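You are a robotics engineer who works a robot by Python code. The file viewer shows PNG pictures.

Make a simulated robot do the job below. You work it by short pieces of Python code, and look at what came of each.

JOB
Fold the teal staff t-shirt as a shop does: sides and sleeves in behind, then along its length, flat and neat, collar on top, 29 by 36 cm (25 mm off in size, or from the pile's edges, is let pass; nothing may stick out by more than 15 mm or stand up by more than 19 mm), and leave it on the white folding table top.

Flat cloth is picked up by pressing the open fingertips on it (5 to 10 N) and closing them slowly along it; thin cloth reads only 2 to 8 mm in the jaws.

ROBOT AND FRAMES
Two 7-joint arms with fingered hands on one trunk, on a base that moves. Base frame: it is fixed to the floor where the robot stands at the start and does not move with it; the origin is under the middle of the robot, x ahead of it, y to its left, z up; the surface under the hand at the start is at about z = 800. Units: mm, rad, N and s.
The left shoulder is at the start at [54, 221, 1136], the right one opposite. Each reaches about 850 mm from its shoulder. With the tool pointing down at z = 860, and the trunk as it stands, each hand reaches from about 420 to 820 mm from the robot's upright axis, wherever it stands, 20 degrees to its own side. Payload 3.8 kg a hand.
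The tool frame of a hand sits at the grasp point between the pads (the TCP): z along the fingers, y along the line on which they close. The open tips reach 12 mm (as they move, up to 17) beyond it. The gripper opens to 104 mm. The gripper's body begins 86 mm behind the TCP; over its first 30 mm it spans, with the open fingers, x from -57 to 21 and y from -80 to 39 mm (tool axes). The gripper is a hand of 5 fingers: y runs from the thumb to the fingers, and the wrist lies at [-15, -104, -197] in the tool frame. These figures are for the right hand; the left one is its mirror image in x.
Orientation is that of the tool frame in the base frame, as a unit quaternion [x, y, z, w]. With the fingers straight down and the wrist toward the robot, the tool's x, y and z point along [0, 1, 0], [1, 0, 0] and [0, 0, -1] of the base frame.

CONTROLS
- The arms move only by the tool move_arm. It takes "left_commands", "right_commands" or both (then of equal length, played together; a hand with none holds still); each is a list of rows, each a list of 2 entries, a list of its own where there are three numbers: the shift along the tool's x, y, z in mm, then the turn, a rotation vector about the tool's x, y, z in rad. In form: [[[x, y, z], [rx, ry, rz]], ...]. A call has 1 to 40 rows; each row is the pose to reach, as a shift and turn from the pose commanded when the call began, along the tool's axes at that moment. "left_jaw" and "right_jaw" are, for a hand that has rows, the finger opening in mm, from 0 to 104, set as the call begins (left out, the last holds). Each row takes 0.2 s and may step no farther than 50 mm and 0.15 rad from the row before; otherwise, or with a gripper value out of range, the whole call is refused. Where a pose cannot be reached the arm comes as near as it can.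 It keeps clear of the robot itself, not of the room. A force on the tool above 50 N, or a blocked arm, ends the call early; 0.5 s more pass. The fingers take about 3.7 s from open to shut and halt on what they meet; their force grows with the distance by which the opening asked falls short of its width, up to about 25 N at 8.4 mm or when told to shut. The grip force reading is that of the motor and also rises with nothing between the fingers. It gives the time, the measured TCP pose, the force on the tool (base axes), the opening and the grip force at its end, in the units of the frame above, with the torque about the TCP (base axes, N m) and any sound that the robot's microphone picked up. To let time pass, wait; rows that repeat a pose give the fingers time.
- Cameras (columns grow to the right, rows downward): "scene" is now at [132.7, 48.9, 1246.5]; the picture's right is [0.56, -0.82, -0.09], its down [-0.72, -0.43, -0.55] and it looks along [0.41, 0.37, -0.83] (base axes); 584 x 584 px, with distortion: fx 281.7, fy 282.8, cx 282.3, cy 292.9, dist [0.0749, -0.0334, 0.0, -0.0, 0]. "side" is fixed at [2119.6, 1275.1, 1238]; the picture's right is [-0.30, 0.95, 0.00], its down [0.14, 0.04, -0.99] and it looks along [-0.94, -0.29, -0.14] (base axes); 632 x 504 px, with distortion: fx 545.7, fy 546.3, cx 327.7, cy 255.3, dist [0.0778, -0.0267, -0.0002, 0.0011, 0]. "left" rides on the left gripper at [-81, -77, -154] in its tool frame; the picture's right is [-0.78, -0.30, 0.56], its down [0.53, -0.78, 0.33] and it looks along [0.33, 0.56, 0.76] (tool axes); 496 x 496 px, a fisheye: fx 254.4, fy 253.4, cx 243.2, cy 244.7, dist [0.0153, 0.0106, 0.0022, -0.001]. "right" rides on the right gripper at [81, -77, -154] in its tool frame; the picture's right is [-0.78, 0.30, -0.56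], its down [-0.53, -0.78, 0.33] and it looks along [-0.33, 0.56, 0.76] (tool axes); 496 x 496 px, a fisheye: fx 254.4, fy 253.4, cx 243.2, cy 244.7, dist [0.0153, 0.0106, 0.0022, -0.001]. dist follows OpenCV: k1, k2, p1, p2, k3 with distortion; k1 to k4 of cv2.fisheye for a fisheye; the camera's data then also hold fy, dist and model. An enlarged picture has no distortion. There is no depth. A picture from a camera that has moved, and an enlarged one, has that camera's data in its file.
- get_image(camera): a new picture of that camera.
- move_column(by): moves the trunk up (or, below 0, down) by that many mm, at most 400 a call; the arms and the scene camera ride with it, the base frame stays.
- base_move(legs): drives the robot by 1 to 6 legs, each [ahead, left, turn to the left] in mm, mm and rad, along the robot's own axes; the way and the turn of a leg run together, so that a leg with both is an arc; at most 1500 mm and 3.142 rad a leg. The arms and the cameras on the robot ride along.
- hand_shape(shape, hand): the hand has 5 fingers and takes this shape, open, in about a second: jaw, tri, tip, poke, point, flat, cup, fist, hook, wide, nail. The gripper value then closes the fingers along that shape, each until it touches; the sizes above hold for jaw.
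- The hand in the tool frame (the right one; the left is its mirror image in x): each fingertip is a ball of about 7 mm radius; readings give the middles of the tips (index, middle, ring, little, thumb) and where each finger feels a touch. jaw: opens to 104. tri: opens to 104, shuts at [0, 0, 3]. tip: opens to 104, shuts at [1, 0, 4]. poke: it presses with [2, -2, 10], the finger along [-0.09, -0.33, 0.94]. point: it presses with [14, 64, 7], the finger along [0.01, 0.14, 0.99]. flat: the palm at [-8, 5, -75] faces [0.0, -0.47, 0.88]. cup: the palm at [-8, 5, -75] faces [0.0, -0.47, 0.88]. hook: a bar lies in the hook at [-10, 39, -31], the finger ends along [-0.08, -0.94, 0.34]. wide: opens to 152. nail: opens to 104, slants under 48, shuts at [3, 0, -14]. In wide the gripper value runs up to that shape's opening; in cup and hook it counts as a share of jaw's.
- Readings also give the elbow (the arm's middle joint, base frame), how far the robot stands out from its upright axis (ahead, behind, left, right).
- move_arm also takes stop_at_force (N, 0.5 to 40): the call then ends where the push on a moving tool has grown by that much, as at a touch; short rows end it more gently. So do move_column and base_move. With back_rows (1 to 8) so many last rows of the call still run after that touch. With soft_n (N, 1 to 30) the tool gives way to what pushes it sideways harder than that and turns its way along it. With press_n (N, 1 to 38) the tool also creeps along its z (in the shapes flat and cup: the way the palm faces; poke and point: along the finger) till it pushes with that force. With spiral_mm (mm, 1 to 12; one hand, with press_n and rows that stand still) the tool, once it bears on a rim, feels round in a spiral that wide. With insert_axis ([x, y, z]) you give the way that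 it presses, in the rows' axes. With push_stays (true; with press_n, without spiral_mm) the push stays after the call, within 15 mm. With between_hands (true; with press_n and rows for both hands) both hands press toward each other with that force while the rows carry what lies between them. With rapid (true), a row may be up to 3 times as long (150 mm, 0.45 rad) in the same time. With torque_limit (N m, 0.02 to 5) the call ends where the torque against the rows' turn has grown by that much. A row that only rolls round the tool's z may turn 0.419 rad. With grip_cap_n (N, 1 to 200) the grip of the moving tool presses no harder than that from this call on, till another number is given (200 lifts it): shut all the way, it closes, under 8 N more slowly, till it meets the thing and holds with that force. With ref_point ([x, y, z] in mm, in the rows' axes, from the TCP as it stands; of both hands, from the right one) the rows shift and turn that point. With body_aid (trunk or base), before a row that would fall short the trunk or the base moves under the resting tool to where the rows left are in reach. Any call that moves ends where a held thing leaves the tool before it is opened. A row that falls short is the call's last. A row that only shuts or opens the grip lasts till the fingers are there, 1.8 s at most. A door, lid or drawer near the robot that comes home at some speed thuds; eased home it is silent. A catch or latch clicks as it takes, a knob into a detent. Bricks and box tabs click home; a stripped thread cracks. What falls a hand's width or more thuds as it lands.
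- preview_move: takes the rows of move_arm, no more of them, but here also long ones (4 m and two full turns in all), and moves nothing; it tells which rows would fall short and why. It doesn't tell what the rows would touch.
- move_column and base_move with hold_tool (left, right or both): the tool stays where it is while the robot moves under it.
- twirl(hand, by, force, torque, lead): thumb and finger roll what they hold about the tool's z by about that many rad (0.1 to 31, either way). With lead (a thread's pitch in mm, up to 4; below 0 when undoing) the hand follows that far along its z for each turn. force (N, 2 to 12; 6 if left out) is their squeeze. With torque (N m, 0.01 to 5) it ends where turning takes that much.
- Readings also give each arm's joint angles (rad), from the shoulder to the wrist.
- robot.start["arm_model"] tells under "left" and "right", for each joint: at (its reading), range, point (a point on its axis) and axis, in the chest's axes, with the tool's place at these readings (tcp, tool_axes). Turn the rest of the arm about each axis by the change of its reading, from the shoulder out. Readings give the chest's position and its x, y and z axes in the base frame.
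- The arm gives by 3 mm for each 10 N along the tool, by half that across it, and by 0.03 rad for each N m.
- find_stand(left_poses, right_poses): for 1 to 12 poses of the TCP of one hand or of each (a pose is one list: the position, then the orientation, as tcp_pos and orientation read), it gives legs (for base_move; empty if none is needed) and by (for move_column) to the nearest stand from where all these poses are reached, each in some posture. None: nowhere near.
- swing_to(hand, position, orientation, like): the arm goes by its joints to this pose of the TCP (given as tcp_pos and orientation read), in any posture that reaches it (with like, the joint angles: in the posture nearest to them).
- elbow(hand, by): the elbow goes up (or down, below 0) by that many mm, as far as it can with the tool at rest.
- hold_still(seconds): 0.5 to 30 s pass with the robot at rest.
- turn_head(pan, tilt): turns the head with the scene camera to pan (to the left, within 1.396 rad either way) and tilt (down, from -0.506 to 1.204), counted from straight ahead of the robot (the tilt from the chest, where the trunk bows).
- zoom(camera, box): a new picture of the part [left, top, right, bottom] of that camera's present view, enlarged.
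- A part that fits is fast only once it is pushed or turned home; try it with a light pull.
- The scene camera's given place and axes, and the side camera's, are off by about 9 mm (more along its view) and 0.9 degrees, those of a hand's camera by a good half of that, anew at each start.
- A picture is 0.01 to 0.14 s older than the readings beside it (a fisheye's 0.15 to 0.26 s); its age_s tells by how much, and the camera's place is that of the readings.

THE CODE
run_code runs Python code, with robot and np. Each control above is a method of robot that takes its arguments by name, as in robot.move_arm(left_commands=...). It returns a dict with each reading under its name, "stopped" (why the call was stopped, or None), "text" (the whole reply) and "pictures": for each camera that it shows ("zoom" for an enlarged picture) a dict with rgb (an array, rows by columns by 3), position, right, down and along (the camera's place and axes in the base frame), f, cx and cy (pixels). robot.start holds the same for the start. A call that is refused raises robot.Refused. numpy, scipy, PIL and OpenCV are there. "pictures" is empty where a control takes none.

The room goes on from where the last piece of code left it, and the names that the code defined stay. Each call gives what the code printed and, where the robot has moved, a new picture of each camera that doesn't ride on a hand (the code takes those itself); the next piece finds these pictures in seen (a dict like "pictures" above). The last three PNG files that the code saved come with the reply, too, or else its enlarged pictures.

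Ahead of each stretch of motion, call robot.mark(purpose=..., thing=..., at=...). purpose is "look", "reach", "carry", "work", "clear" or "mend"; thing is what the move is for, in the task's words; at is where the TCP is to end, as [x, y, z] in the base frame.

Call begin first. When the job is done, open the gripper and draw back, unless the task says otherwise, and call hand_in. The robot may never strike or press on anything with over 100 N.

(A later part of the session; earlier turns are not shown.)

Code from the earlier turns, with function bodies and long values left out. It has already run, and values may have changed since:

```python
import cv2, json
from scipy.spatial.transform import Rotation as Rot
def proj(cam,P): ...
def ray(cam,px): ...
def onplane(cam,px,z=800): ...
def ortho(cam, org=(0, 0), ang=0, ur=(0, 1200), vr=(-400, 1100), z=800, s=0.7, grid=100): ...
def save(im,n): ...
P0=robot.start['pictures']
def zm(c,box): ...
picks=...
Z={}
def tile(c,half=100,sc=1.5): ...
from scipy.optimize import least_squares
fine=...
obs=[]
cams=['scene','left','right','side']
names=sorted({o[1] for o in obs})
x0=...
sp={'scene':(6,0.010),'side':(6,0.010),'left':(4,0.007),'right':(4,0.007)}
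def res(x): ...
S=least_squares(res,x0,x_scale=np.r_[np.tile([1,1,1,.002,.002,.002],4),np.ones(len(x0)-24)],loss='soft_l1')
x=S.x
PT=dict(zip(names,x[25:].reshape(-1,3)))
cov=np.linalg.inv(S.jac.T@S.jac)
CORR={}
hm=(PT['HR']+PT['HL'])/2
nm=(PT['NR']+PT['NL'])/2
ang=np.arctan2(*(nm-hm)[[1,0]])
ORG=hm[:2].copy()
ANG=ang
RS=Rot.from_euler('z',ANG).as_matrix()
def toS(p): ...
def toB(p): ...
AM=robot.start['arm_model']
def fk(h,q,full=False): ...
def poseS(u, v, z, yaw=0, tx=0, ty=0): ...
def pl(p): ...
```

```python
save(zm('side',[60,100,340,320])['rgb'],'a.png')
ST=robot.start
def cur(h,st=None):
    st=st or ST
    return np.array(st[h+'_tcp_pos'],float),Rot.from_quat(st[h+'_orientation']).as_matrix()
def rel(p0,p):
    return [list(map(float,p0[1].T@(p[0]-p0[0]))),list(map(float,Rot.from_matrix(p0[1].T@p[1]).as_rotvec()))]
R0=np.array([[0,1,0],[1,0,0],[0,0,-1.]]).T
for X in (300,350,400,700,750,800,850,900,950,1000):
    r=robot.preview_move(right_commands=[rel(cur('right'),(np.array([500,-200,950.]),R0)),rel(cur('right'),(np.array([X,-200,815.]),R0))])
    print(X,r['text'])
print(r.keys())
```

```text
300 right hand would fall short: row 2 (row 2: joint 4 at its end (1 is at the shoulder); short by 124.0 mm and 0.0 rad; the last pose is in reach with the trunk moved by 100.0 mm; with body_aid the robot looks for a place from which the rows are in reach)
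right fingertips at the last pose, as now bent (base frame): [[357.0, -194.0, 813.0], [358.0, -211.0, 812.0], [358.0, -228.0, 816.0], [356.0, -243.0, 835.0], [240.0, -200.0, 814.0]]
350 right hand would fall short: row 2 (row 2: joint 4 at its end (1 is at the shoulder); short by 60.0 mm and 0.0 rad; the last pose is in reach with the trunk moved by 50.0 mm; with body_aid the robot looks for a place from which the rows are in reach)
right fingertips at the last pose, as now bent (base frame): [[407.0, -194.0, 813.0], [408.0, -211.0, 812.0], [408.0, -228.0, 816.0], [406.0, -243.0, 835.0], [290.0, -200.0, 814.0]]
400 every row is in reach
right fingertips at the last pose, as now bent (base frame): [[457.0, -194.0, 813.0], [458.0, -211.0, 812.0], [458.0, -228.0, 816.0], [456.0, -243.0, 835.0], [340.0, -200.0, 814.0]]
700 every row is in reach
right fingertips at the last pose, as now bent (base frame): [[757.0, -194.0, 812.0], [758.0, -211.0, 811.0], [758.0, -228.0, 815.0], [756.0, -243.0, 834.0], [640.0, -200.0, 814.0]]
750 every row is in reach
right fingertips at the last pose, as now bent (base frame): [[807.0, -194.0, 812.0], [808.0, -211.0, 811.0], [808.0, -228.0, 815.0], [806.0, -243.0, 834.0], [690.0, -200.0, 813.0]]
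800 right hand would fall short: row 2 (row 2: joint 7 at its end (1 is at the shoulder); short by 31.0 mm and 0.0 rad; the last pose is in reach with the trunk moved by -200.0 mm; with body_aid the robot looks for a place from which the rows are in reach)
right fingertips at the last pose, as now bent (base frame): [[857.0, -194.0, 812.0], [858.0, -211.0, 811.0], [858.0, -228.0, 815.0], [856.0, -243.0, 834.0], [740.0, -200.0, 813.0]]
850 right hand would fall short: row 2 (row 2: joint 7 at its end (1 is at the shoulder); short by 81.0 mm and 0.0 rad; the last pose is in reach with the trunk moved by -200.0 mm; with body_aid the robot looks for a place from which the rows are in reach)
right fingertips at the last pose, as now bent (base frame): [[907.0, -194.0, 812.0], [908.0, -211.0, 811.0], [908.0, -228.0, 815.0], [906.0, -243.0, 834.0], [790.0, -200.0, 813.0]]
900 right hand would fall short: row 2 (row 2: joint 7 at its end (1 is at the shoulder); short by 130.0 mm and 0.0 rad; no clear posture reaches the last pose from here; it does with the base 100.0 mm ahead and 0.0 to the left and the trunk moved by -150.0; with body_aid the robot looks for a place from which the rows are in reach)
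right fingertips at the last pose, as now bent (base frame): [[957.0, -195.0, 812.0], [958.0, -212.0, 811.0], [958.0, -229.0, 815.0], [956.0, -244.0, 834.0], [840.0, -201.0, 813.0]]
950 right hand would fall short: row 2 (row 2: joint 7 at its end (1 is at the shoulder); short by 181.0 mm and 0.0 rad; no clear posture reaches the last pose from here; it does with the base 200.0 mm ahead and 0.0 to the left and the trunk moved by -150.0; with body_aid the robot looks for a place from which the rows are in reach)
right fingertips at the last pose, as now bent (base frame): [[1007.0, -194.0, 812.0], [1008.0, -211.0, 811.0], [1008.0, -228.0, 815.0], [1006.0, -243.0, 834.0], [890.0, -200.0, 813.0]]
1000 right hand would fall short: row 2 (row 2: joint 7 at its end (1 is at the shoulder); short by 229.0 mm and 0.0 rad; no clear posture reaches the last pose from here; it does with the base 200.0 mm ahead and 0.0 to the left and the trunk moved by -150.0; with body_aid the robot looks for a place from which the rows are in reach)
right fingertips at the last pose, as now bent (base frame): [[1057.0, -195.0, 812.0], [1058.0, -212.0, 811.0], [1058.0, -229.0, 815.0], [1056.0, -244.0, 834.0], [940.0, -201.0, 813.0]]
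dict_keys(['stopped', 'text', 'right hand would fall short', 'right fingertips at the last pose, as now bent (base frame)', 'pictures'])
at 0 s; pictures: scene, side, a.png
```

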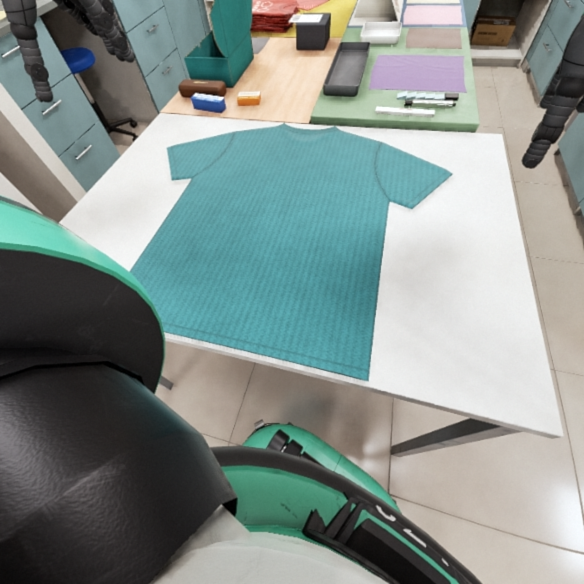

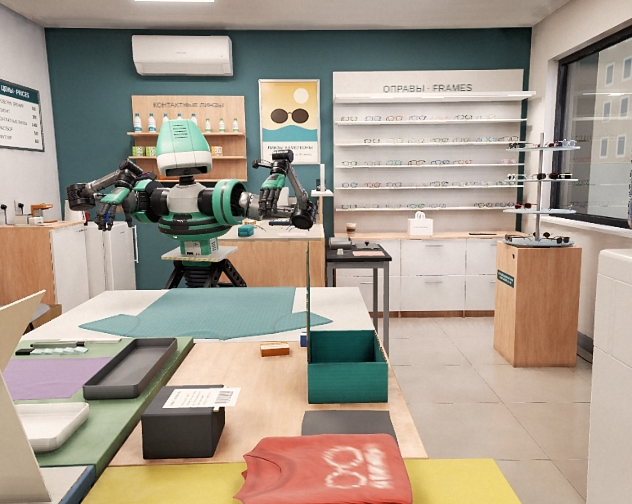

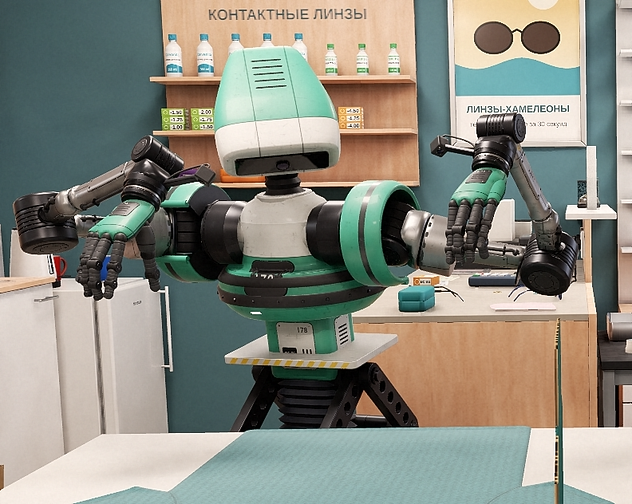

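```python
def fix(cam,name):
    # apply fitted mount correction; for zooms pass the parent's axes
    c=dict(cam); par=cam.get('parent',cam)
    A=np.array([par['right'],par['down'],par['along']]).T
    dt,dr=CORR[name]; Rc=Rot.from_rotvec(A@dr)
    c['position']=np.array(cam['position'])+A@dt
    for k in ('right','down','along'): c[k]=Rc.apply(np.array(cam[k],float))
    return c
def pic(name): return fix(robot.get_image(camera=name)['pictures'][name],name)
def zfix(name,box):
    par=robot.get_image(camera=name)['pictures'][name]
    z=dict(zm(name,box)); z['parent']=par; return fix(z,name)
def oS(cam,ur=(-100,800),vr=(-550,550),z=799,s=0.9,grid=50): return ortho(cam,ORG,ANG,ur,vr,z,s,grid)
F0={c:fix(P0[c],c) for c in cams}
save(np.hstack([oS(F0[c],(-800,800),(-1000,1000),0,0.3,200) for c in ('scene','left','right')]),'a.png')
save(np.hstack([zm('scene',[130,340,584,584])['rgb'],]),'b.png')
save(np.hstack([zm('left',[400,280,496,420])['rgb'],zm('right',[0,420,160,496])['rgb']]),'c.png')
for p in [(392,452),(392,444),(168,388),(172,384)]: print(p,toS(onplane(F0['scene'],p,0)).round())
```

```text
(392, 452) [  18. -466.    0.]
(392, 444) [  44. -465.    0.]
(168, 388) [ 14. 480.   0.]
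(172, 384) [ 33. 471.   0.]
at 0 s; pictures: a.png, b.png, c.png
```

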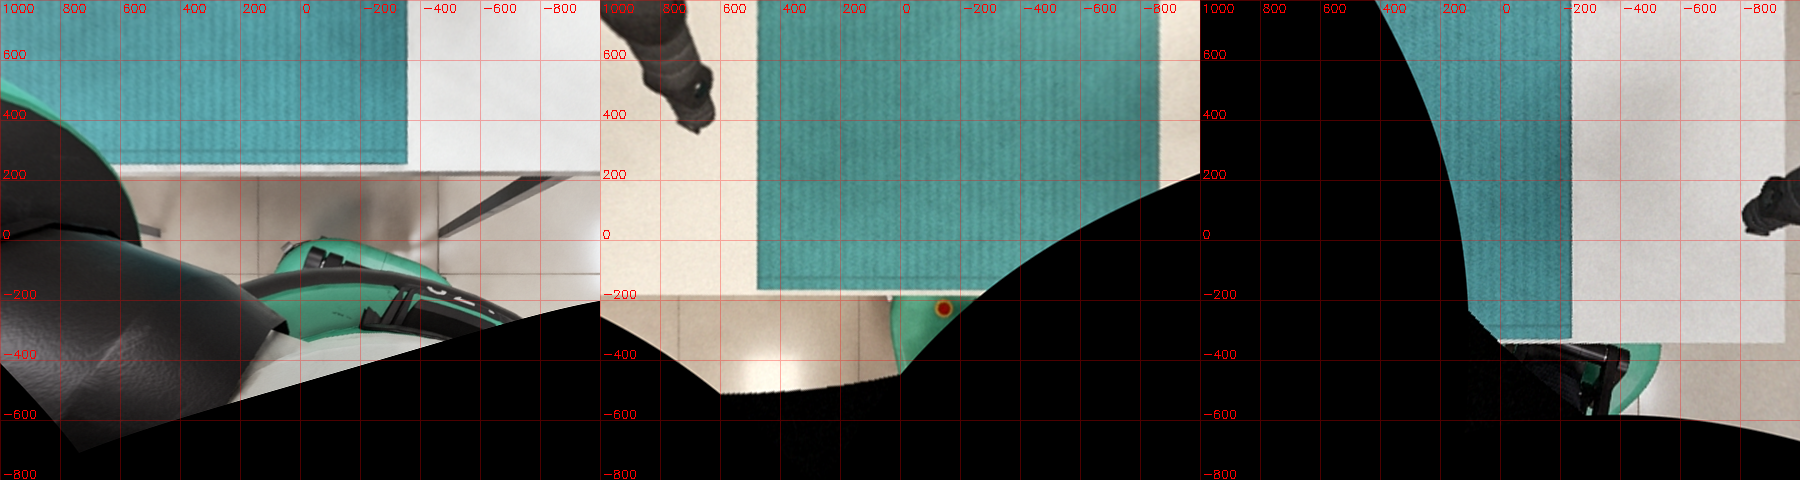

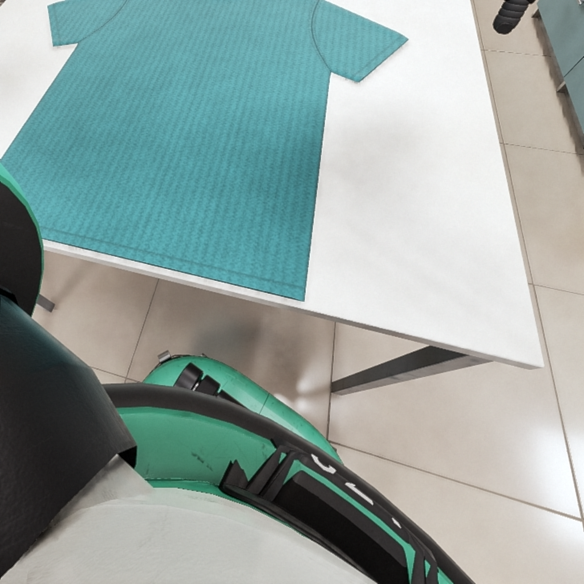

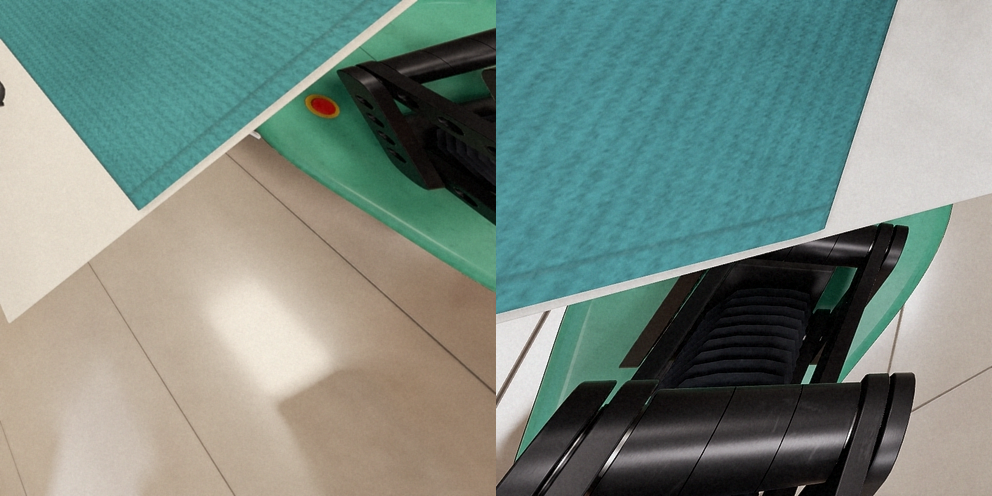

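```python
zw=zfix('side',[150,220,270,316]); save(zw['rgb'],'a.png')
zr=zfix('right',[0,420,160,496]); zl=zfix('left',[400,280,496,420])
def ony(cam,px,y):
    d=ray(cam,px); p=cam['position']; return p+d*(y-p[1])/d[1]
zl2=zfix('left',[440,310,496,400]); zr2=zfix('right',[20,440,120,496])
save(np.hstack([zl2['rgb'],zr2['rgb']]),'b.png')
```

```text
at 0 s; pictures: a.png, b.png
```

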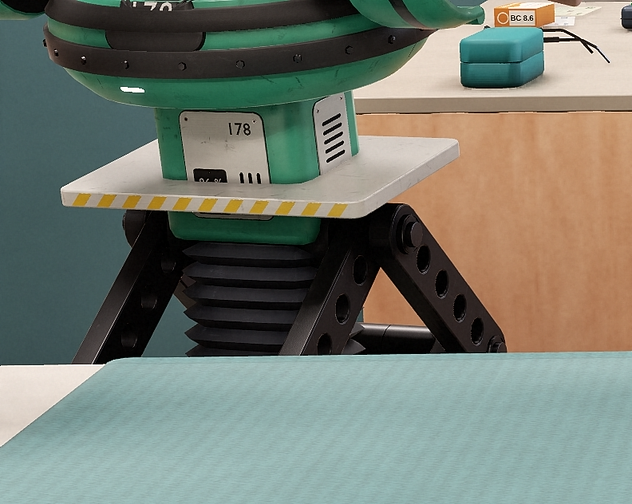

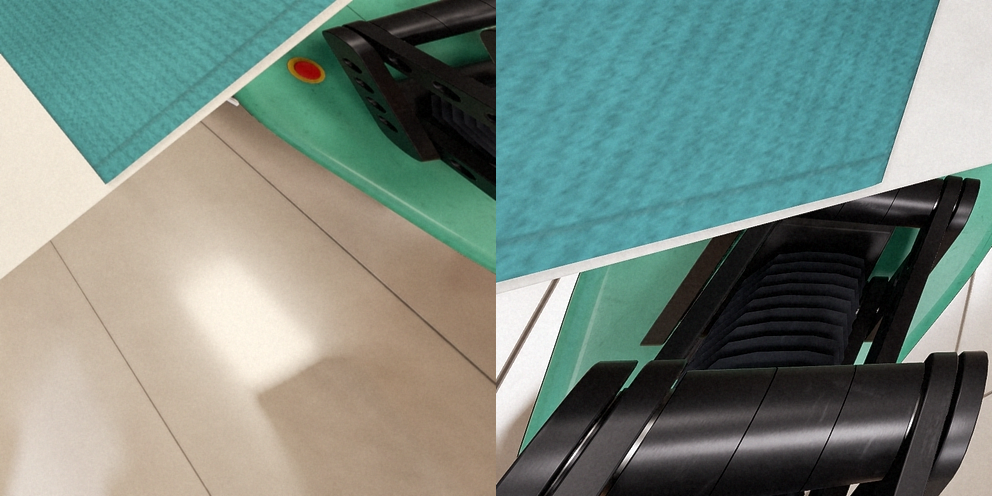

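```python
for w in (120,130,140,150,160):
    print(w,ony(zw,(60,191),-w).round(),ony(zw,(366,204),w).round(),ony(zw,(461,140),w).round())
for y in (110,120,130):
    print(y,'hinge',ony(zw,(412,235),y).round(),'rear knee',ony(zw,(499,347),y).round(),'front strut edge',ony(zw,(303,354),y-10).round(),ony(zw,(72,363),-y).round())
def tri(c1,p1,c2,p2):
    A=np.zeros((3,3));b=np.zeros(3)
    for c,p in((c1,p1),(c2,p2)):
        d=ray(c,p);M=np.eye(3)-np.outer(d,d);A+=M;b+=M@c['position']
    return np.linalg.solve(A,b)
for y in (-110,-120,-130): print(ony(zr2,(988-496,360),y).round(),ony(zr2,(980-496,185),y).round(), ony(zl2,(325,30),-y).round())
```

```text
120 [  94. -120.  897.] [ 17. 120. 884.] [-159.  120.  915.]
130 [  79. -130.  894.] [ 35. 130. 887.] [-139.  130.  918.]
140 [  65. -140.  892.] [ 53. 140. 890.] [-119.  140.  921.]
150 [  50. -150.  890.] [ 71. 150. 893.] [-100.  150.  923.]
160 [  36. -160.  887.] [ 90. 160. 896.] [-80. 160. 926.]
110 hinge [-80. 110. 842.] rear knee [-242.  110.  712.] front strut edge [ 94. 100. 771.] [ 104. -110.  755.]
120 hinge [-62. 120. 845.] rear knee [-222.  120.  716.] front strut edge [111. 110. 775.] [  90. -120.  751.]
130 hinge [-43. 130. 849.] rear knee [-201.  130.  721.] front strut edge [128. 120. 779.] [  75. -130.  748.]
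[ 178. -110.  756.] [ 178. -110.  514.] [148. 110. 402.]
[ 165. -120.  733.] [ 164. -120.  479.] [152. 120. 430.]
[ 151. -130.  710.] [ 151. -130.  444.] [156. 130. 459.]
at 0 s; pictures: none, as the robot has not moved
```

```python
import time
def Rz(a): return Rot.from_euler('z',a).as_matrix()
def standS(st=None):
    st=st or ST; x,y,h=st['robot x, y, heading']; p=toS([x,y,0]); return np.array([p[0],p[1],h-ANG])
def emu(p,stand):
    # pose p (base frame) as seen from 'stand' (shirt frame), mapped to the present stand
    x,y,h=ST['robot x, y, heading']; o=toB([stand[0],stand[1],0]); M=Rz(h)@Rz(stand[2]+ANG).T
    return M@(p[0]-o)+np.array([x,y,0]),M@p[1]
def PS(u,v,z,yaw=0,roll=0,pitch=0):
    # yaw of closing axis in shirt frame (deg); roll about closing axis (+: wrist toward the left of it); pitch (+: fingers point ahead)
    R=RS@Rz(np.radians(yaw))@Rot.from_euler('x',-np.radians(roll)).as_matrix()@Rot.from_euler('y',-np.radians(pitch)).as_matrix()@R0
    return toB([u,v,z]),R
def prev(L=None,R=None,stand=None,short=True):
    kw={}
    for h,ps in (('left',L),('right',R)):
        if ps: kw[h+'_commands']=[rel(cur(h),emu(p,stand) if stand is not None else p) for p in ps]
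    t=robot.preview_move(**kw)['text']
    return '\n'.join(l for l in t.split('\n') if 'fingertips' not in l)
ZT=796
def sidepath(sg,ts,rollH=25,rollS=35,yawE=20):
    Sl=[];Hm=[]
    for t in ts:
        a=np.pi*t
        Sl.append(PS(502,sg*(145+197*np.cos(a)),ZT+14+150*np.sin(a)+25*t,sg*(32-(32+yawE)*t),-sg*rollS*t))
        Hm.append(PS(60,sg*(145+85*np.cos(a)),ZT+14+65*np.sin(a)+15*t,0,-sg*rollH*t))
    return Sl,Hm
Sl,Hm=sidepath(-1,np.linspace(0,1,7))
up=lambda p,d:(p[0]+np.array([0,0,d]),p[1])
for stand in [(-215,60,-55),(-215,100,-65),(-210,130,-75),(-200,170,-85)]:
    s=(stand[0],stand[1],np.radians(stand[2])); t0=time.time()
    print(stand,prev([up(Sl[0],80)]+Sl,[up(Hm[0],80)]+Hm,s),round(time.time()-t0,1))
```

```text
(-215, 60, -55) left hand would fall short: row 1, 2, 3 (row 1: joint 1, 2 at its end (1 is at the shoulder); short by 16.0 mm and 0.017 rad; another posture of the arm reaches the last pose; with body_aid the robot looks for a place from which the rows are in reach)
right hand would fall short: row 7, 8 (row 7: the arm would meet the robot's body; short by 17.0 mm and 0.035 rad; the last pose is in reach with the trunk moved by 100.0 mm; with body_aid the robot looks for a place from which the rows are in reach) 0.5
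(-215, 100, -65) left hand would fall short: row 2 (row 2: joint 1, 2 at its end (1 is at the shoulder); short by 41.0 mm and 0.0 rad; another posture of the arm reaches the last pose; with body_aid the robot looks for a place from which the rows are in reach)
right hand would fall short: row 8 (row 8: the arm would meet the robot's body; short by 26.0 mm and 0.052 rad; the last pose is in reach with the trunk moved by 50.0 mm; with body_aid the robot looks for a place from which the rows are in reach) 0.6
(-210, 130, -75) right hand would fall short: row 8 (row 8: the arm would meet the robot's body; short by 15.0 mm and 0.035 rad; the last pose is in reach with the trunk moved by 50.0 mm; with body_aid the robot looks for a place from which the rows are in reach) 0.4
(-200, 170, -85) right hand would fall short: row 1, 2, 3 (row 1: joint 7 at its end (1 is at the shoulder); short by 28.0 mm and 0.14 rad; another posture of the arm reaches the last pose; with body_aid the robot looks for a place from which the rows are in reach) 0.3
at 0 s; pictures: scene, side
```

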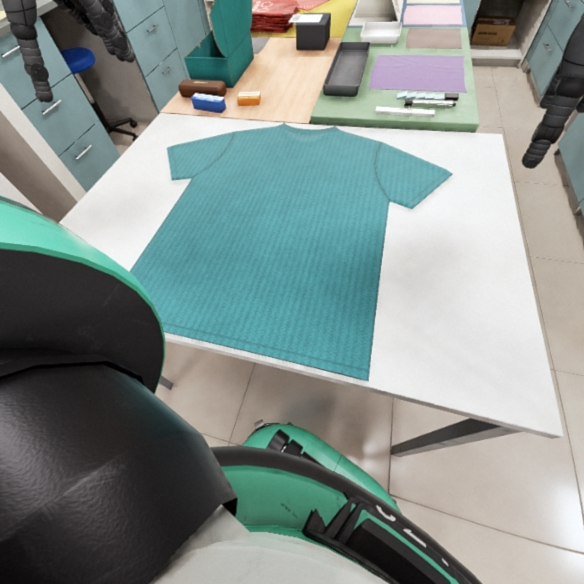

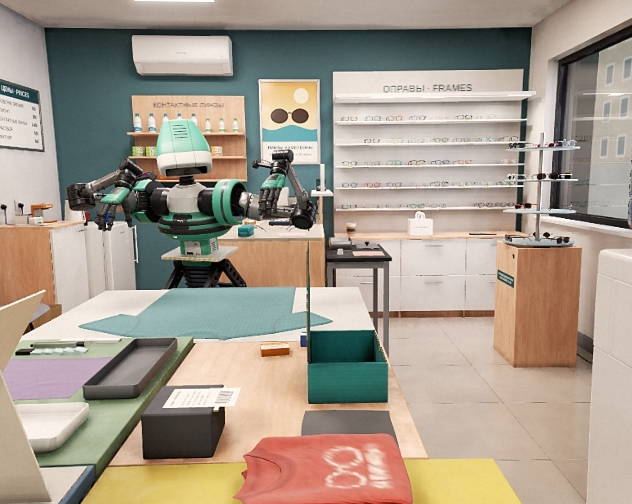

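```python
CH0=(np.array(ST['chest position'])-np.array([-2,0.7,0]),np.array(ST['chest axes']).T)
LIM=np.array(AM['left']['range'])
def toChest(p,stand,ch=CH0):
    o=toB([stand[0],stand[1],0]); M=Rz(stand[2]+ANG).T
    pr=M@(p[0]-o); Rr=M@p[1]
    return ch[1].T@(pr-ch[0]),ch[1].T@Rr
def ik(h,pc,q0,qref=None,w=0.02):
    qref=np.array(q0 if qref is None else qref,float); q=np.array(q0,float)
    for it in range(60):
        P,T,pts,axs=fk(h,q,True)
        e=np.r_[(pc[0]-P)/200,Rot.from_matrix(pc[1]@T.T).as_rotvec()]
        J=np.vstack([np.cross(axs,P-pts).T/200,axs.T])
        Ji=J.T@np.linalg.inv(J@J.T+1e-4*np.eye(6))
        dq=Ji@e+0.3*(np.eye(7)-Ji@J)@(qref-q)
        n=np.abs(dq).max(); q=np.clip(q+dq*min(1,0.3/n),LIM[:,0],LIM[:,1])
        if n<1e-3: break
    P,T,pts,axs=fk(h,q,True)
    return q,np.linalg.norm(P-pc[0]),pts@CH0[1].T+CH0[0]
QN=np.array([0.9,0.7,-0.5,1.3,1.4,-1.2,0.3])
np.set_printoptions(suppress=True,precision=2,linewidth=160)
s=(-212,110,np.radians(-72))
for h,ps in (('left',Sl),('right',Hm)):
    for qr in ([QN] if h=='left' else [QN,np.array(ST['right_joint angles'])]):
        q=qr.copy(); print(h)
        for p in ps:
            q,e,pts=ik(h,toChest(p,s),q,qr); print(q,round(e,1),'elb',pts[3].round(),'wr',pts[5].round())
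```

```text
left
[ 1.07  0.82 -0.7   0.9   0.63 -1.04  0.7 ] 0.0 elb [ 238.  422. 1025.] wr [ 561.  484. 1007.]
[ 1.01  0.98 -0.57  1.18  0.66 -1.24  0.88] 0.0 elb [ 206.  453. 1040.] wr [ 530.  492. 1084.]
[ 0.75  1.28 -0.37  1.51  0.84 -1.31  1.12] 0.0 elb [ 132.  497. 1074.] wr [ 455.  511. 1138.]
[ 0.99  1.84 -0.93  1.8   1.16 -1.    1.46] 0.0 elb [  27.  508. 1186.] wr [ 353.  535. 1156.]
[ 1.23  2.15 -1.3   1.99  1.12 -0.81  1.63] 0.0 elb [ -59.  481. 1207.] wr [ 253.  554. 1132.]
[ 1.49  2.31 -1.68  2.07  0.86 -0.7   1.81] 0.0 elb [-115.  457. 1173.] wr [ 180.  562. 1071.]
[ 1.91  2.41 -2.08  2.04  0.48 -0.72  1.98] 0.0 elb [-138.  435. 1086.] wr [154. 552. 988.]
right
[ 0.97  0.2  -1.18  1.73  0.83 -1.18  0.02] 0.0 elb [ 275. -253.  944.] wr [ 389.   50. 1007.]
[ 1.02  0.19 -1.2   1.83  0.78 -1.26  0.11] 0.0 elb [ 286. -250.  956.] wr [ 365.   58. 1043.]
[ 1.07  0.16 -1.25  1.94  0.69 -1.35  0.23] 0.0 elb [ 293. -239.  964.] wr [ 322.   72. 1069.]
[ 1.09  0.09 -1.34  2.02  0.58 -1.45  0.35] 0.0 elb [ 296. -220.  968.] wr [ 268.   89. 1078.]
[ 1.09  0.01 -1.45  2.06  0.45 -1.53  0.46] 0.0 elb [ 293. -196.  966.] wr [ 214.  107. 1070.]
[ 1.06 -0.06 -1.57  2.05  0.31 -1.57  0.52] 0.0 elb [ 284. -176.  957.] wr [ 171.  121. 1045.]
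[ 1.   -0.08 -1.67  2.01  0.16 -1.57  0.53] 0.0 elb [ 270. -170.  942.] wr [ 147.  128. 1010.]
right
[ 1.37  0.27 -1.59  1.73 -2.09  0.89 -2.87] 0.0 elb [ 327. -272. 1036.] wr [ 389.   50. 1007.]
[ 1.45  0.27 -1.59  1.83 -2.14  0.96 -2.76] 0.0 elb [ 334. -270. 1057.] wr [ 365.   58. 1043.]
[ 1.52  0.22 -1.61  1.93 -2.22  1.06 -2.61] 0.0 elb [ 341. -257. 1077.] wr [ 322.   72. 1069.]
[ 1.58  0.13 -1.65  2.02 -2.32  1.16 -2.44] 0.0 elb [ 346. -230. 1093.] wr [ 268.   89. 1078.]
[ 1.62  0.   -1.72  2.06 -2.41  1.26 -2.28] 0.0 elb [ 346. -193. 1102.] wr [ 214.  107. 1070.]
[ 1.63 -0.13 -1.81  2.05 -2.5   1.33 -2.16] 0.0 elb [ 340. -156. 1102.] wr [ 171.  121. 1045.]
[ 1.61 -0.22 -1.92  2.01 -2.59  1.37 -2.09] 0.0 elb [ 332. -131. 1095.] wr [ 147.  128. 1010.]
at 0 s; pictures: none, as the robot has not moved
```

```python
def leg_to(u,v,hd):
    s=standS(); th=np.radians(hd)-s[2]; d=np.array([u-s[0],v-s[1],0])
    k=1 if abs(th)<1e-4 else (th/2)/np.sin(th/2)
    b=Rz(-s[2]-th/2)@d*k
    return [float(b[0]),float(b[1]),float(th)]
def upd(r,show=True):
    global ST
    ST={**ST,**{k:v for k,v in r.items() if k!='pictures'}}
    if show:
        print('t',r.get('time'),'stopped',r['stopped'],'stand',(standS()*[1,1,180/np.pi]).round(1))
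        for h in ('left','right'):
            print(h,toS(ST[h+'_tcp_pos']).round(1),'F',ST[h+'_force'],'w',ST[h+'_gripper_width'],'g',ST[h+'_finger_force'],'q',np.round(ST[h+'_joint angles'],2))
    return r
lg=leg_to(-214,115,-73); print(lg)
robot.mark(purpose='reach',thing="t-shirt's right sleeve and hem corner",at=list(map(float,toB([502,-342,880]))))
r=upd(robot.base_move(legs=[lg])); print(r['text'])
```

```text
[-183.27331129096018, 273.32352480661035, -0.9442878027301601]
t 3.0 stopped None stand [-209.8  107.3  -72.8]
left [ 360.3  -63.4 1111.6] F [-0.1, 0.1, 0.0] w 103.6 g 0.2 q [-0.67  1.19  1.6   2.02  1.59 -1.7   0.07]
right [ -46.6 -383.5 1070.2] F [0.1, -0.1, -0.4] w 103.6 g 0.0 q [ 1.79  0.38 -1.26  1.74 -2.09  1.72 -1.91]
time: 3.0
left_tcp_pos: [562.0, 332.1, 1111.6]
left_orientation: [0.952, 0.307, -0.004, -0.003]
left_force: [-0.1, 0.1, 0.0]
left_moment: [0.0, -0.01, 0.0]
left_gripper_width: 103.6
left_finger_force: 0.2
left_shape: jaw
left_fingertips: [[-5.9, 57.4, 3.3], [10.9, 58.7, 3.9], [27.5, 60.4, -0.2], [43.5, 56.7, -19.0], [-0.4, -59.0, 1.8]]
left_joint angles: [-0.674, 1.187, 1.595, 2.021, 1.592, -1.698, 0.073]
left_elbow: [369.9, 613.0, 1080.9]
right_tcp_pos: [280.2, -102.2, 1070.2]
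right_orientation: [0.951, 0.31, -0.002, -0.002]
right_force: [0.1, -0.1, -0.4]
right_moment: [0.0, 0.0, -0.01]
right_gripper_width: 103.6
right_finger_force: 0.0
right_shape: jaw
right_fingertips: [[6.0, 57.9, 2.8], [-11.3, 59.5, 4.7], [-27.9, 59.0, -0.1], [-43.0, 57.5, -18.9], [-0.2, -58.7, 1.7]]
right_joint angles: [1.787, 0.379, -1.262, 1.745, -2.087, 1.719, -1.908]
right_elbow: [-86.0, -133.9, 1163.0]
trunk travel left (down, up): [-215.0, 241.0]
robot x, y, heading: [-32.7, 309.6, -0.942]
stands out: [600.0, 370.0, 560.0, 370.0]
chest position: [-25.6, 302.2, 1142.2]
chest axes: [[0.5761, -0.8029, -0.1532], [0.8125, 0.583, 0.0003], [0.0891, -0.1247, 0.9882]]
head pan, tilt: [0.602, 0.862]
at 3 s; pictures: scene, side
```

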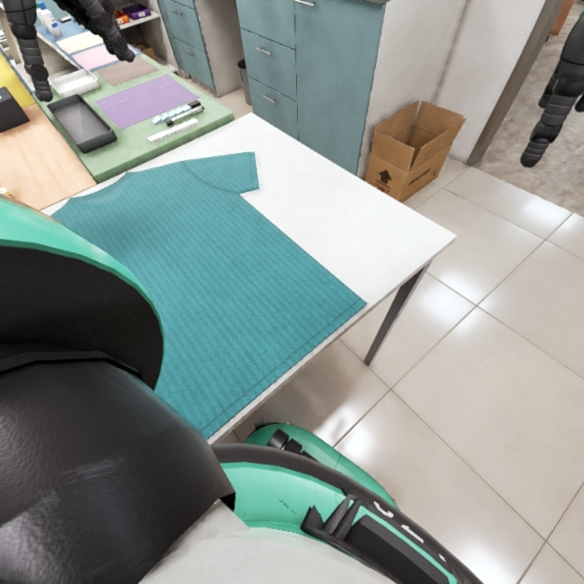

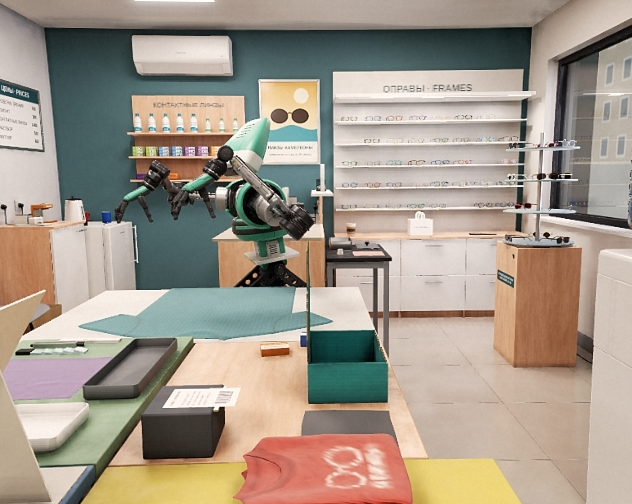

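```python
OUT=np.array([(0,-248),(412.6,-249),(393,-294.5),(527,-379),(645,-225),(700,-75),(700,75),(645,225),(527,379),(393,294.5),(412.6,249),(0,248)])
def view(cam,ur=(-50,750),vr=(-450,450),z=799,s=0.7,grid=50,poly=None):
    im=oS(cam,ur,vr,z,s,grid)
    for pg in ([] if poly is None else poly):
        pg=np.array(pg,float); q=np.stack([(vr[1]-pg[:,1])*s,(ur[1]-pg[:,0])*s],-1)
        cv2.polylines(im,[np.round(q*16).astype(np.int32)],True,(255,255,0),1,cv2.LINE_AA,4)
    return im
F1={c:pic(c) for c in cams}
save(np.hstack([view(F1[c],poly=[OUT],grid=100) for c in ('scene','left','right')]),'a.png')
Sl,Hm=sidepath(-1,np.linspace(0,1,13),rollH=10)
print(prev([up(Sl[0],50)]+Sl,[up(Hm[0],50)]+Hm))
```

```text
every row is in reach
at 3 s; pictures: scene, side, a.png
```

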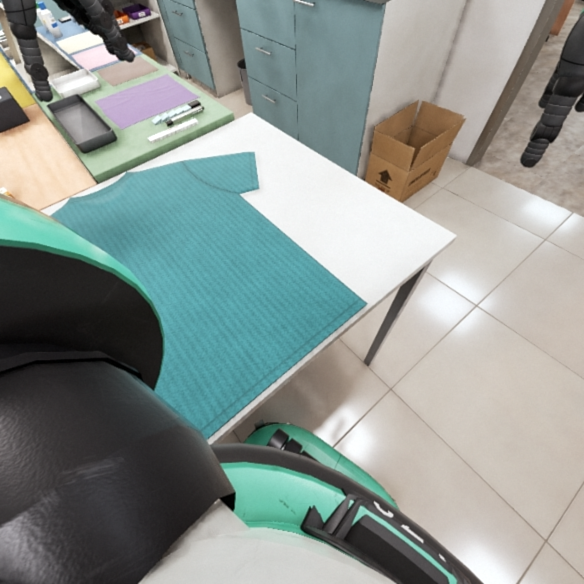

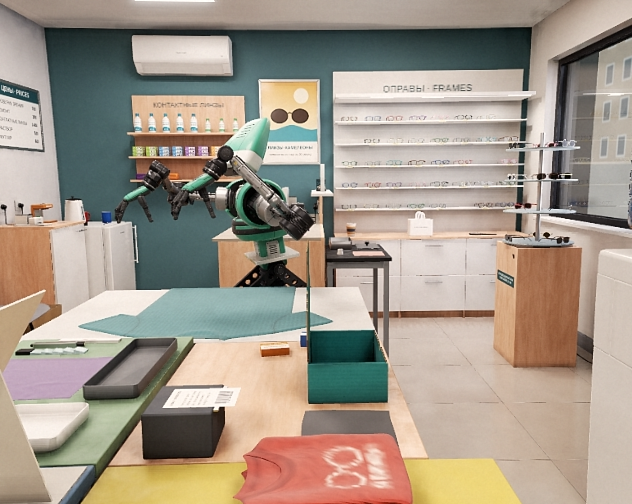

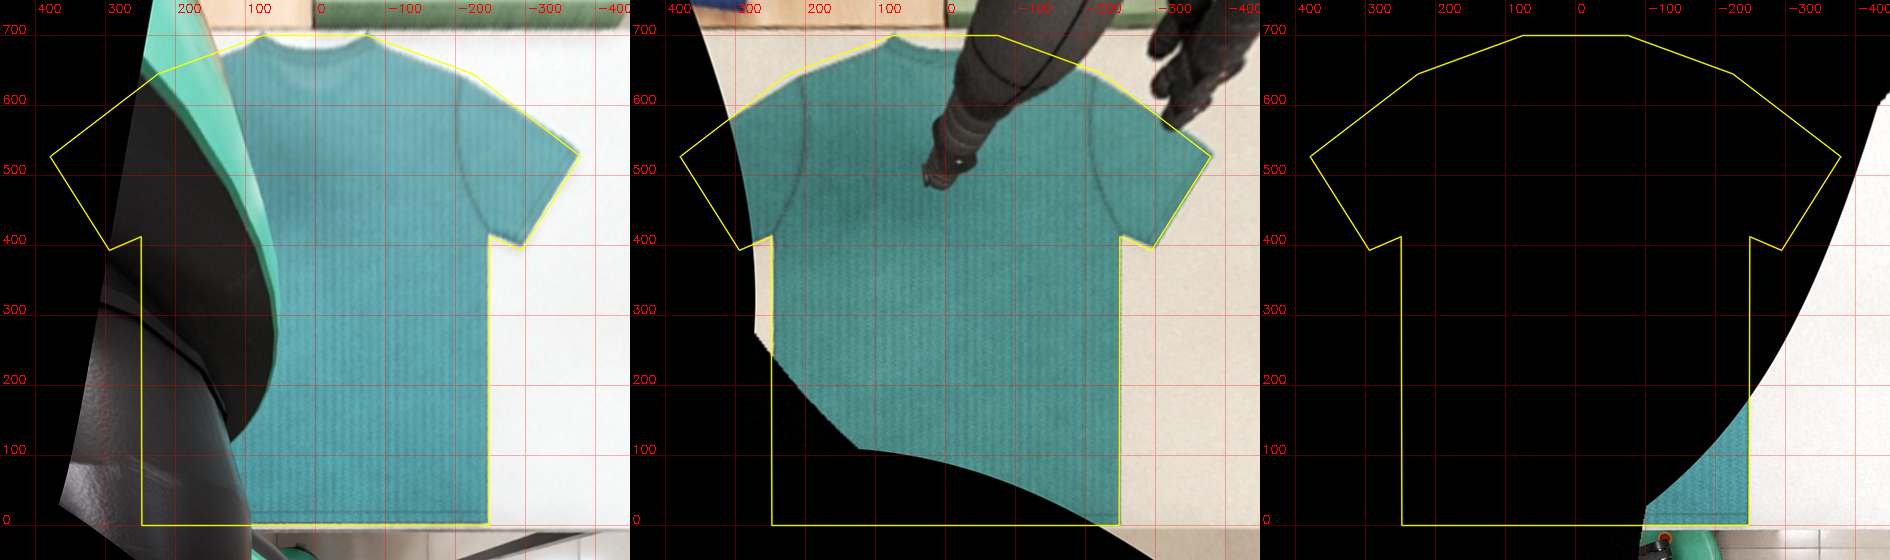

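```python
from scipy.spatial.transform import Slerp
from scipy.interpolate import PchipInterpolator
def spline(ps,n,ease=True):
    P=np.array([p[0] for p in ps]); Rr=Rot.from_matrix([p[1] for p in ps])
    d=np.array([max(np.linalg.norm(P[i+1]-P[i]),300*(Rr[i].inv()*Rr[i+1]).magnitude(),1e-3) for i in range(len(ps)-1)])
    s=np.r_[0,np.cumsum(d)]/d.sum(); t=np.arange(1,n+1)/n
    if ease: t=0.45*t+0.55*(0.5-0.5*np.cos(np.pi*t))
    t=np.clip(t,0,1); s[-1]=1
    Pi=PchipInterpolator(s,P)(t); Ri=Slerp(s,Rr)(t).as_matrix()
    return list(zip(Pi,Ri))
def steps(p0,ps):
    a=[p0]+list(ps)
    return max(np.linalg.norm(a[i+1][0]-a[i][0]) for i in range(len(ps))),max(Rot.from_matrix(a[i][1].T@a[i+1][1]).magnitude() for i in range(len(ps)))
def plan(L=None,R=None,vmax=42,wmax=0.135,ease=True):
    for n in range(2,41):
        o={h:spline([cur(h)]+ps,n,ease) for h,ps in (('left',L),('right',R)) if ps}
        if all(steps(cur(h),o[h])[0]<=vmax and steps(cur(h),o[h])[1]<=wmax for h in o): return o.get('left'),o.get('right')
    raise ValueError('too long')
def go(L=None,R=None,show=True,**kw):
    for h,ps in (('left',L),('right',R)):
        if ps: kw[h+'_commands']=[rel(cur(h),p) for p in ps]
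    r=upd(robot.move_arm(**kw),show)
    for l in r['text'].split('\n'):
        if any(w in l for w in ('short','touch','sound','stop','press','mean')): print('  >',l)
    return r
GS=PS(501.5,-342.5,ZT+20,-32); GH=PS(41,-233,ZT+20,0)
L,R=plan([up(GS,110),up(GS,28)],[up(GH,110),up(GH,28)])
print(len(L),prev(L+Sl,R+Hm))
```

```text
16 every row is in reach
at 3 s; pictures: scene, side
```

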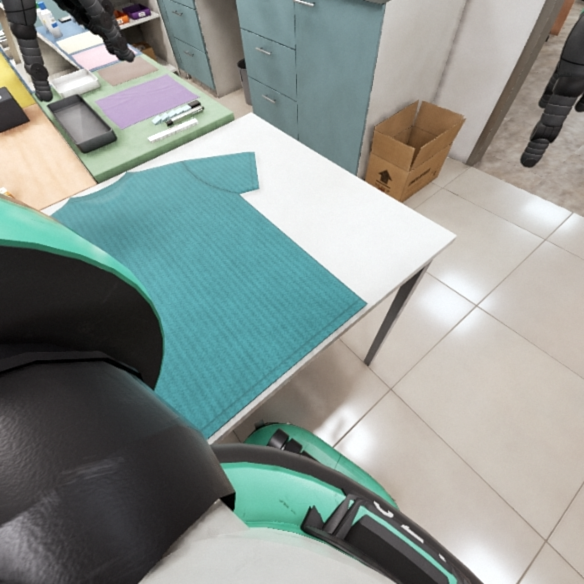

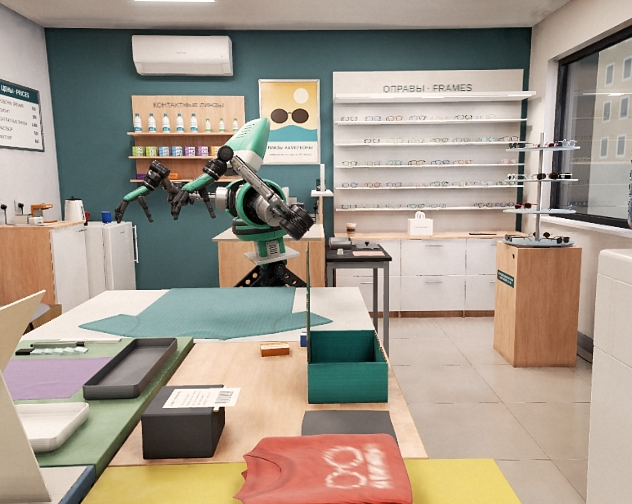

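```python
robot.mark(purpose='reach',thing="t-shirt's right sleeve and hem corner",at=list(map(float,GS[0])))
r=go(L,R,left_jaw=44,right_jaw=44)
def tips(h):
    p,Rm=cur(h); return np.array([toS(p+Rm@np.array(t)) for t in ST[h+'_fingertips']])
for h in ('left','right'): print(ST[h+'_fingertips']); print(tips(h))
def marktips(cam,h,zc=800):
    im=np.ascontiguousarray(cam['rgb']).copy()
    for t in tips(h)[[0,1,2,4]]:
        a=proj(cam,toB(t)); b=proj(cam,toB([t[0],t[1],zc]))
        cv2.circle(im,tuple(np.round(a).astype(int)),3,(255,0,0),-1); cv2.circle(im,tuple(np.round(b).astype(int)),3,(255,255,0),-1)
    return im
def handzoom(h,half=75,off=(0,0)):
    c=pic(h); q=proj(c,cur(h)[0]+cur(h)[1][:,2]*15)+off
    return zfix(h,[int(q[0]-half),int(q[1]-half),int(q[0]+half),int(q[1]+half)])
zl,zr=handzoom('left'),handzoom('right')
save(np.hstack([marktips(zl,'left'),marktips(zr,'right')]),'a.png')
save(np.hstack([view(pic('left'),(380,600),(-440,-220),s=2.4,poly=[OUT],grid=20),view(pic('right'),(-50,170),(-330,-110),s=2.4,poly=[OUT],grid=20)]),'b.png')
```

```text
t 6.7 stopped None stand [-209.9  107.2  -72.8]
left [ 502.3 -341.9  843.9] F [-0.1, 0.1, -0.1] w 43.8 g 0.1 q [-1.15  2.27  0.66  0.98  1.56 -0.66  0.99]
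right [  41.  -232.8  843.8] F [0.0, 0.1, -0.1] w 43.8 g 0.1 q [ 1.37  0.33 -1.5   1.81 -2.04  0.97 -2.92]
[[-5.4, 29.3, 4.0], [10.5, 29.4, 3.7], [26.9, 30.1, 0.1], [42.8, 31.4, -12.1], [0.4, -30.2, 3.1]]
[[ 524.32 -361.97  839.92]
 [ 532.81 -348.52  840.18]
 [ 542.08 -334.96  843.73]
 [ 551.61 -322.12  855.89]
 [ 476.88 -325.59  840.79]]
[[6.0, 28.7, 4.1], [-11.2, 28.5, 3.8], [-27.4, 30.0, -0.6], [-41.5, 31.5, -12.0], [0.2, -30.1, 3.5]]
[[  69.74 -226.86  839.65]
 [  69.5  -244.05  839.97]
 [  70.97 -260.25  844.38]
 [  72.46 -274.34  855.8 ]
 [  10.92 -232.52  840.35]]
at 7 s; pictures: scene, side, a.png, b.png
```

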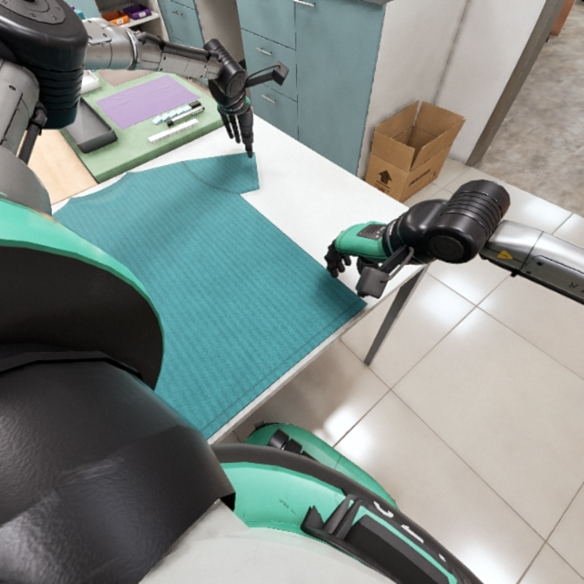

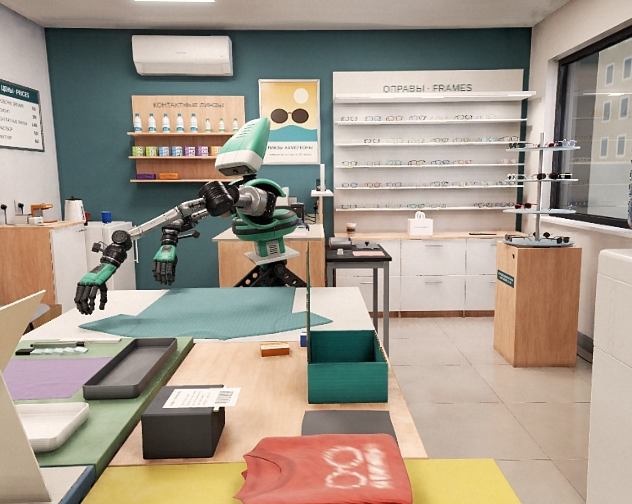

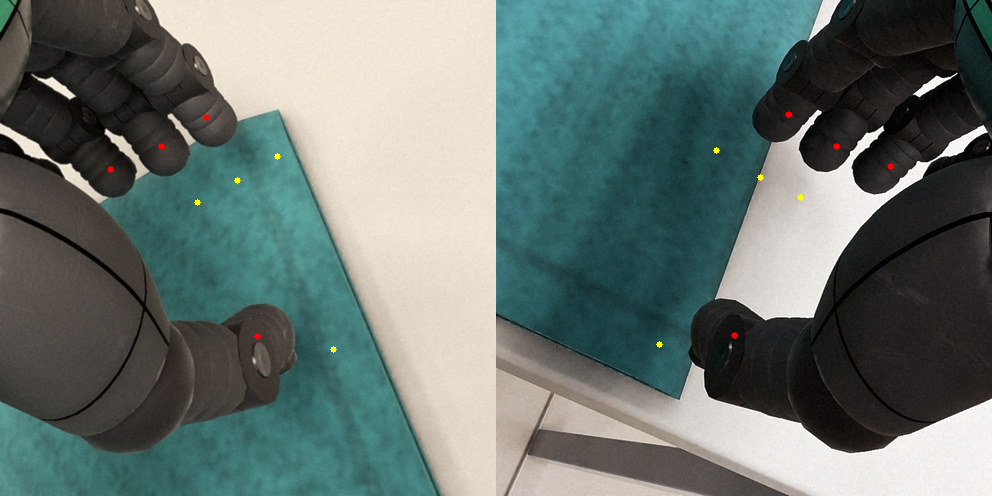

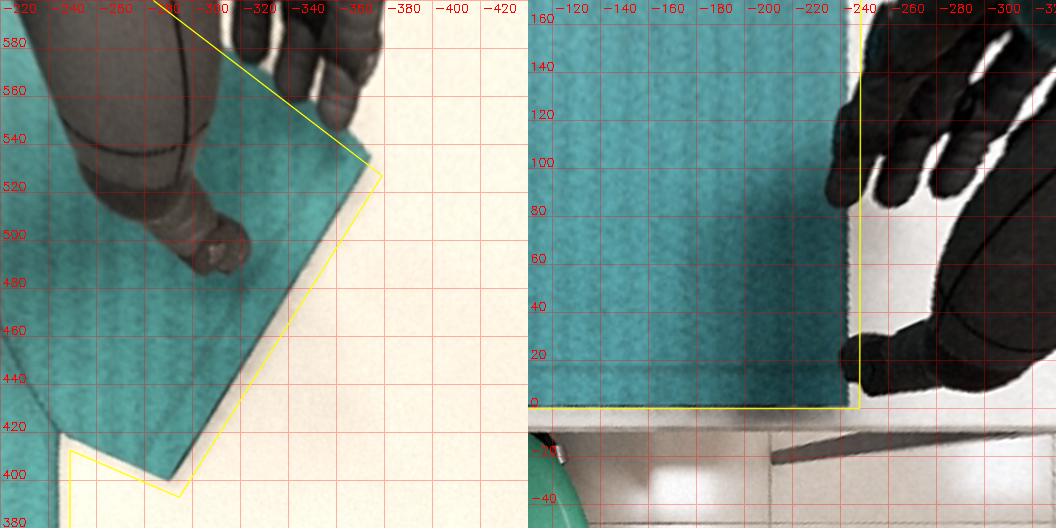

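```python
OFF={'left':np.array([7.,4.]),'right':np.array([0.,4.5])}
GS=PS(501.5+7,-342.5+4,ZT+19,-32); GH=PS(42,-233+4.5,ZT+19,0)
L,R=plan([GS],[GH],vmax=14)
r=go(L,R)
r=go([cur('left')]*4,[cur('right')]*4,press_n=7)
print(r['text'])
zl,zr=handzoom('left'),handzoom('right')
save(np.hstack([marktips(zl,'left'),marktips(zr,'right')]),'a.png')
```

```text
t 7.8 stopped None stand [-209.9  107.2  -72.8]
left [ 509.2 -338.   814.6] F [0.1, 0.0, 0.2] w 43.8 g 0.1 q [-1.16  2.37  0.43  0.91  1.81 -0.51  0.96]
right [  42.5 -228.   815.7] F [0.1, 0.3, -0.1] w 43.8 g 0.1 q [ 1.33  0.32 -1.54  1.78 -2.1   0.93 -2.91]
t 9.0 stopped None stand [-209.9  107.2  -72.8]
left [ 509.  -338.   809.6] F [-0.5, 0.3, 7.9] w 44.1 g 0.1 q [-1.18  2.4   0.38  0.89  1.86 -0.48  0.95]
right [  42.6 -228.2  812.8] F [0.3, 0.2, 7.4] w 44.1 g 0.0 q [ 1.32  0.31 -1.54  1.77 -2.1   0.92 -2.91]
  > left_mean force: [-0.07, 0.2, 3.11]
  > right_mean force: [0.35, 0.35, 4.54]
time: 9.0
left_tcp_pos: [791.4, 120.2, 809.6]
left_orientation: [0.783, 0.622, 0.001, 0.004]
left_force: [-0.5, 0.3, 7.9]
left_mean force: [-0.07, 0.2, 3.11]
left_moment: [0.02, 0.02, 0.0]
left_gripper_width: 44.1
left_finger_force: 0.1
left_shape: jaw
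left_fingertips: [[-5.3, 27.9, 2.8], [10.5, 29.4, 3.7], [26.9, 30.1, 0.1], [42.8, 31.4, -12.1], [0.4, -30.2, 3.1]]
left_joint angles: [-1.176, 2.4, 0.379, 0.894, 1.862, -0.478, 0.953]
left_elbow: [460.1, 329.1, 1163.8]
right_tcp_pos: [314.5, 73.5, 812.8]
right_orientation: [0.583, 0.813, 0.0, 0.002]
right_force: [0.3, 0.2, 7.4]
right_mean force: [0.35, 0.35, 4.54]
right_moment: [-0.06, 0.16, 0.0]
right_gripper_width: 44.1
right_finger_force: 0.0
right_shape: jaw
right_fingertips: [[6.0, 28.7, 4.1], [-11.2, 28.5, 3.8], [-27.4, 30.0, -0.6], [-41.5, 31.5, -12.0], [0.2, -30.1, 3.5]]
right_joint angles: [1.325, 0.314, -1.541, 1.772, -2.1, 0.922, -2.913]
right_elbow: [-79.3, -108.9, 1027.0]
left joints allow a turn about the tool's z of: [0.175, 0.0]
right joints allow a turn about the tool's z of: [2.618, 0.0]
trunk travel left (down, up): [-215.0, 241.0]
robot x, y, heading: [-32.8, 309.4, -0.942]
stands out: [700.0, 370.0, 620.0, 360.0]
chest position: [-27.6, 303.5, 1143.2]
chest axes: [[0.5772, -0.8027, -0.1503], [0.812, 0.5837, 0.0009], [0.0871, -0.1226, 0.9886]]
head pan, tilt: [0.602, 0.862]
at 10 s; pictures: scene, side, a.png
```

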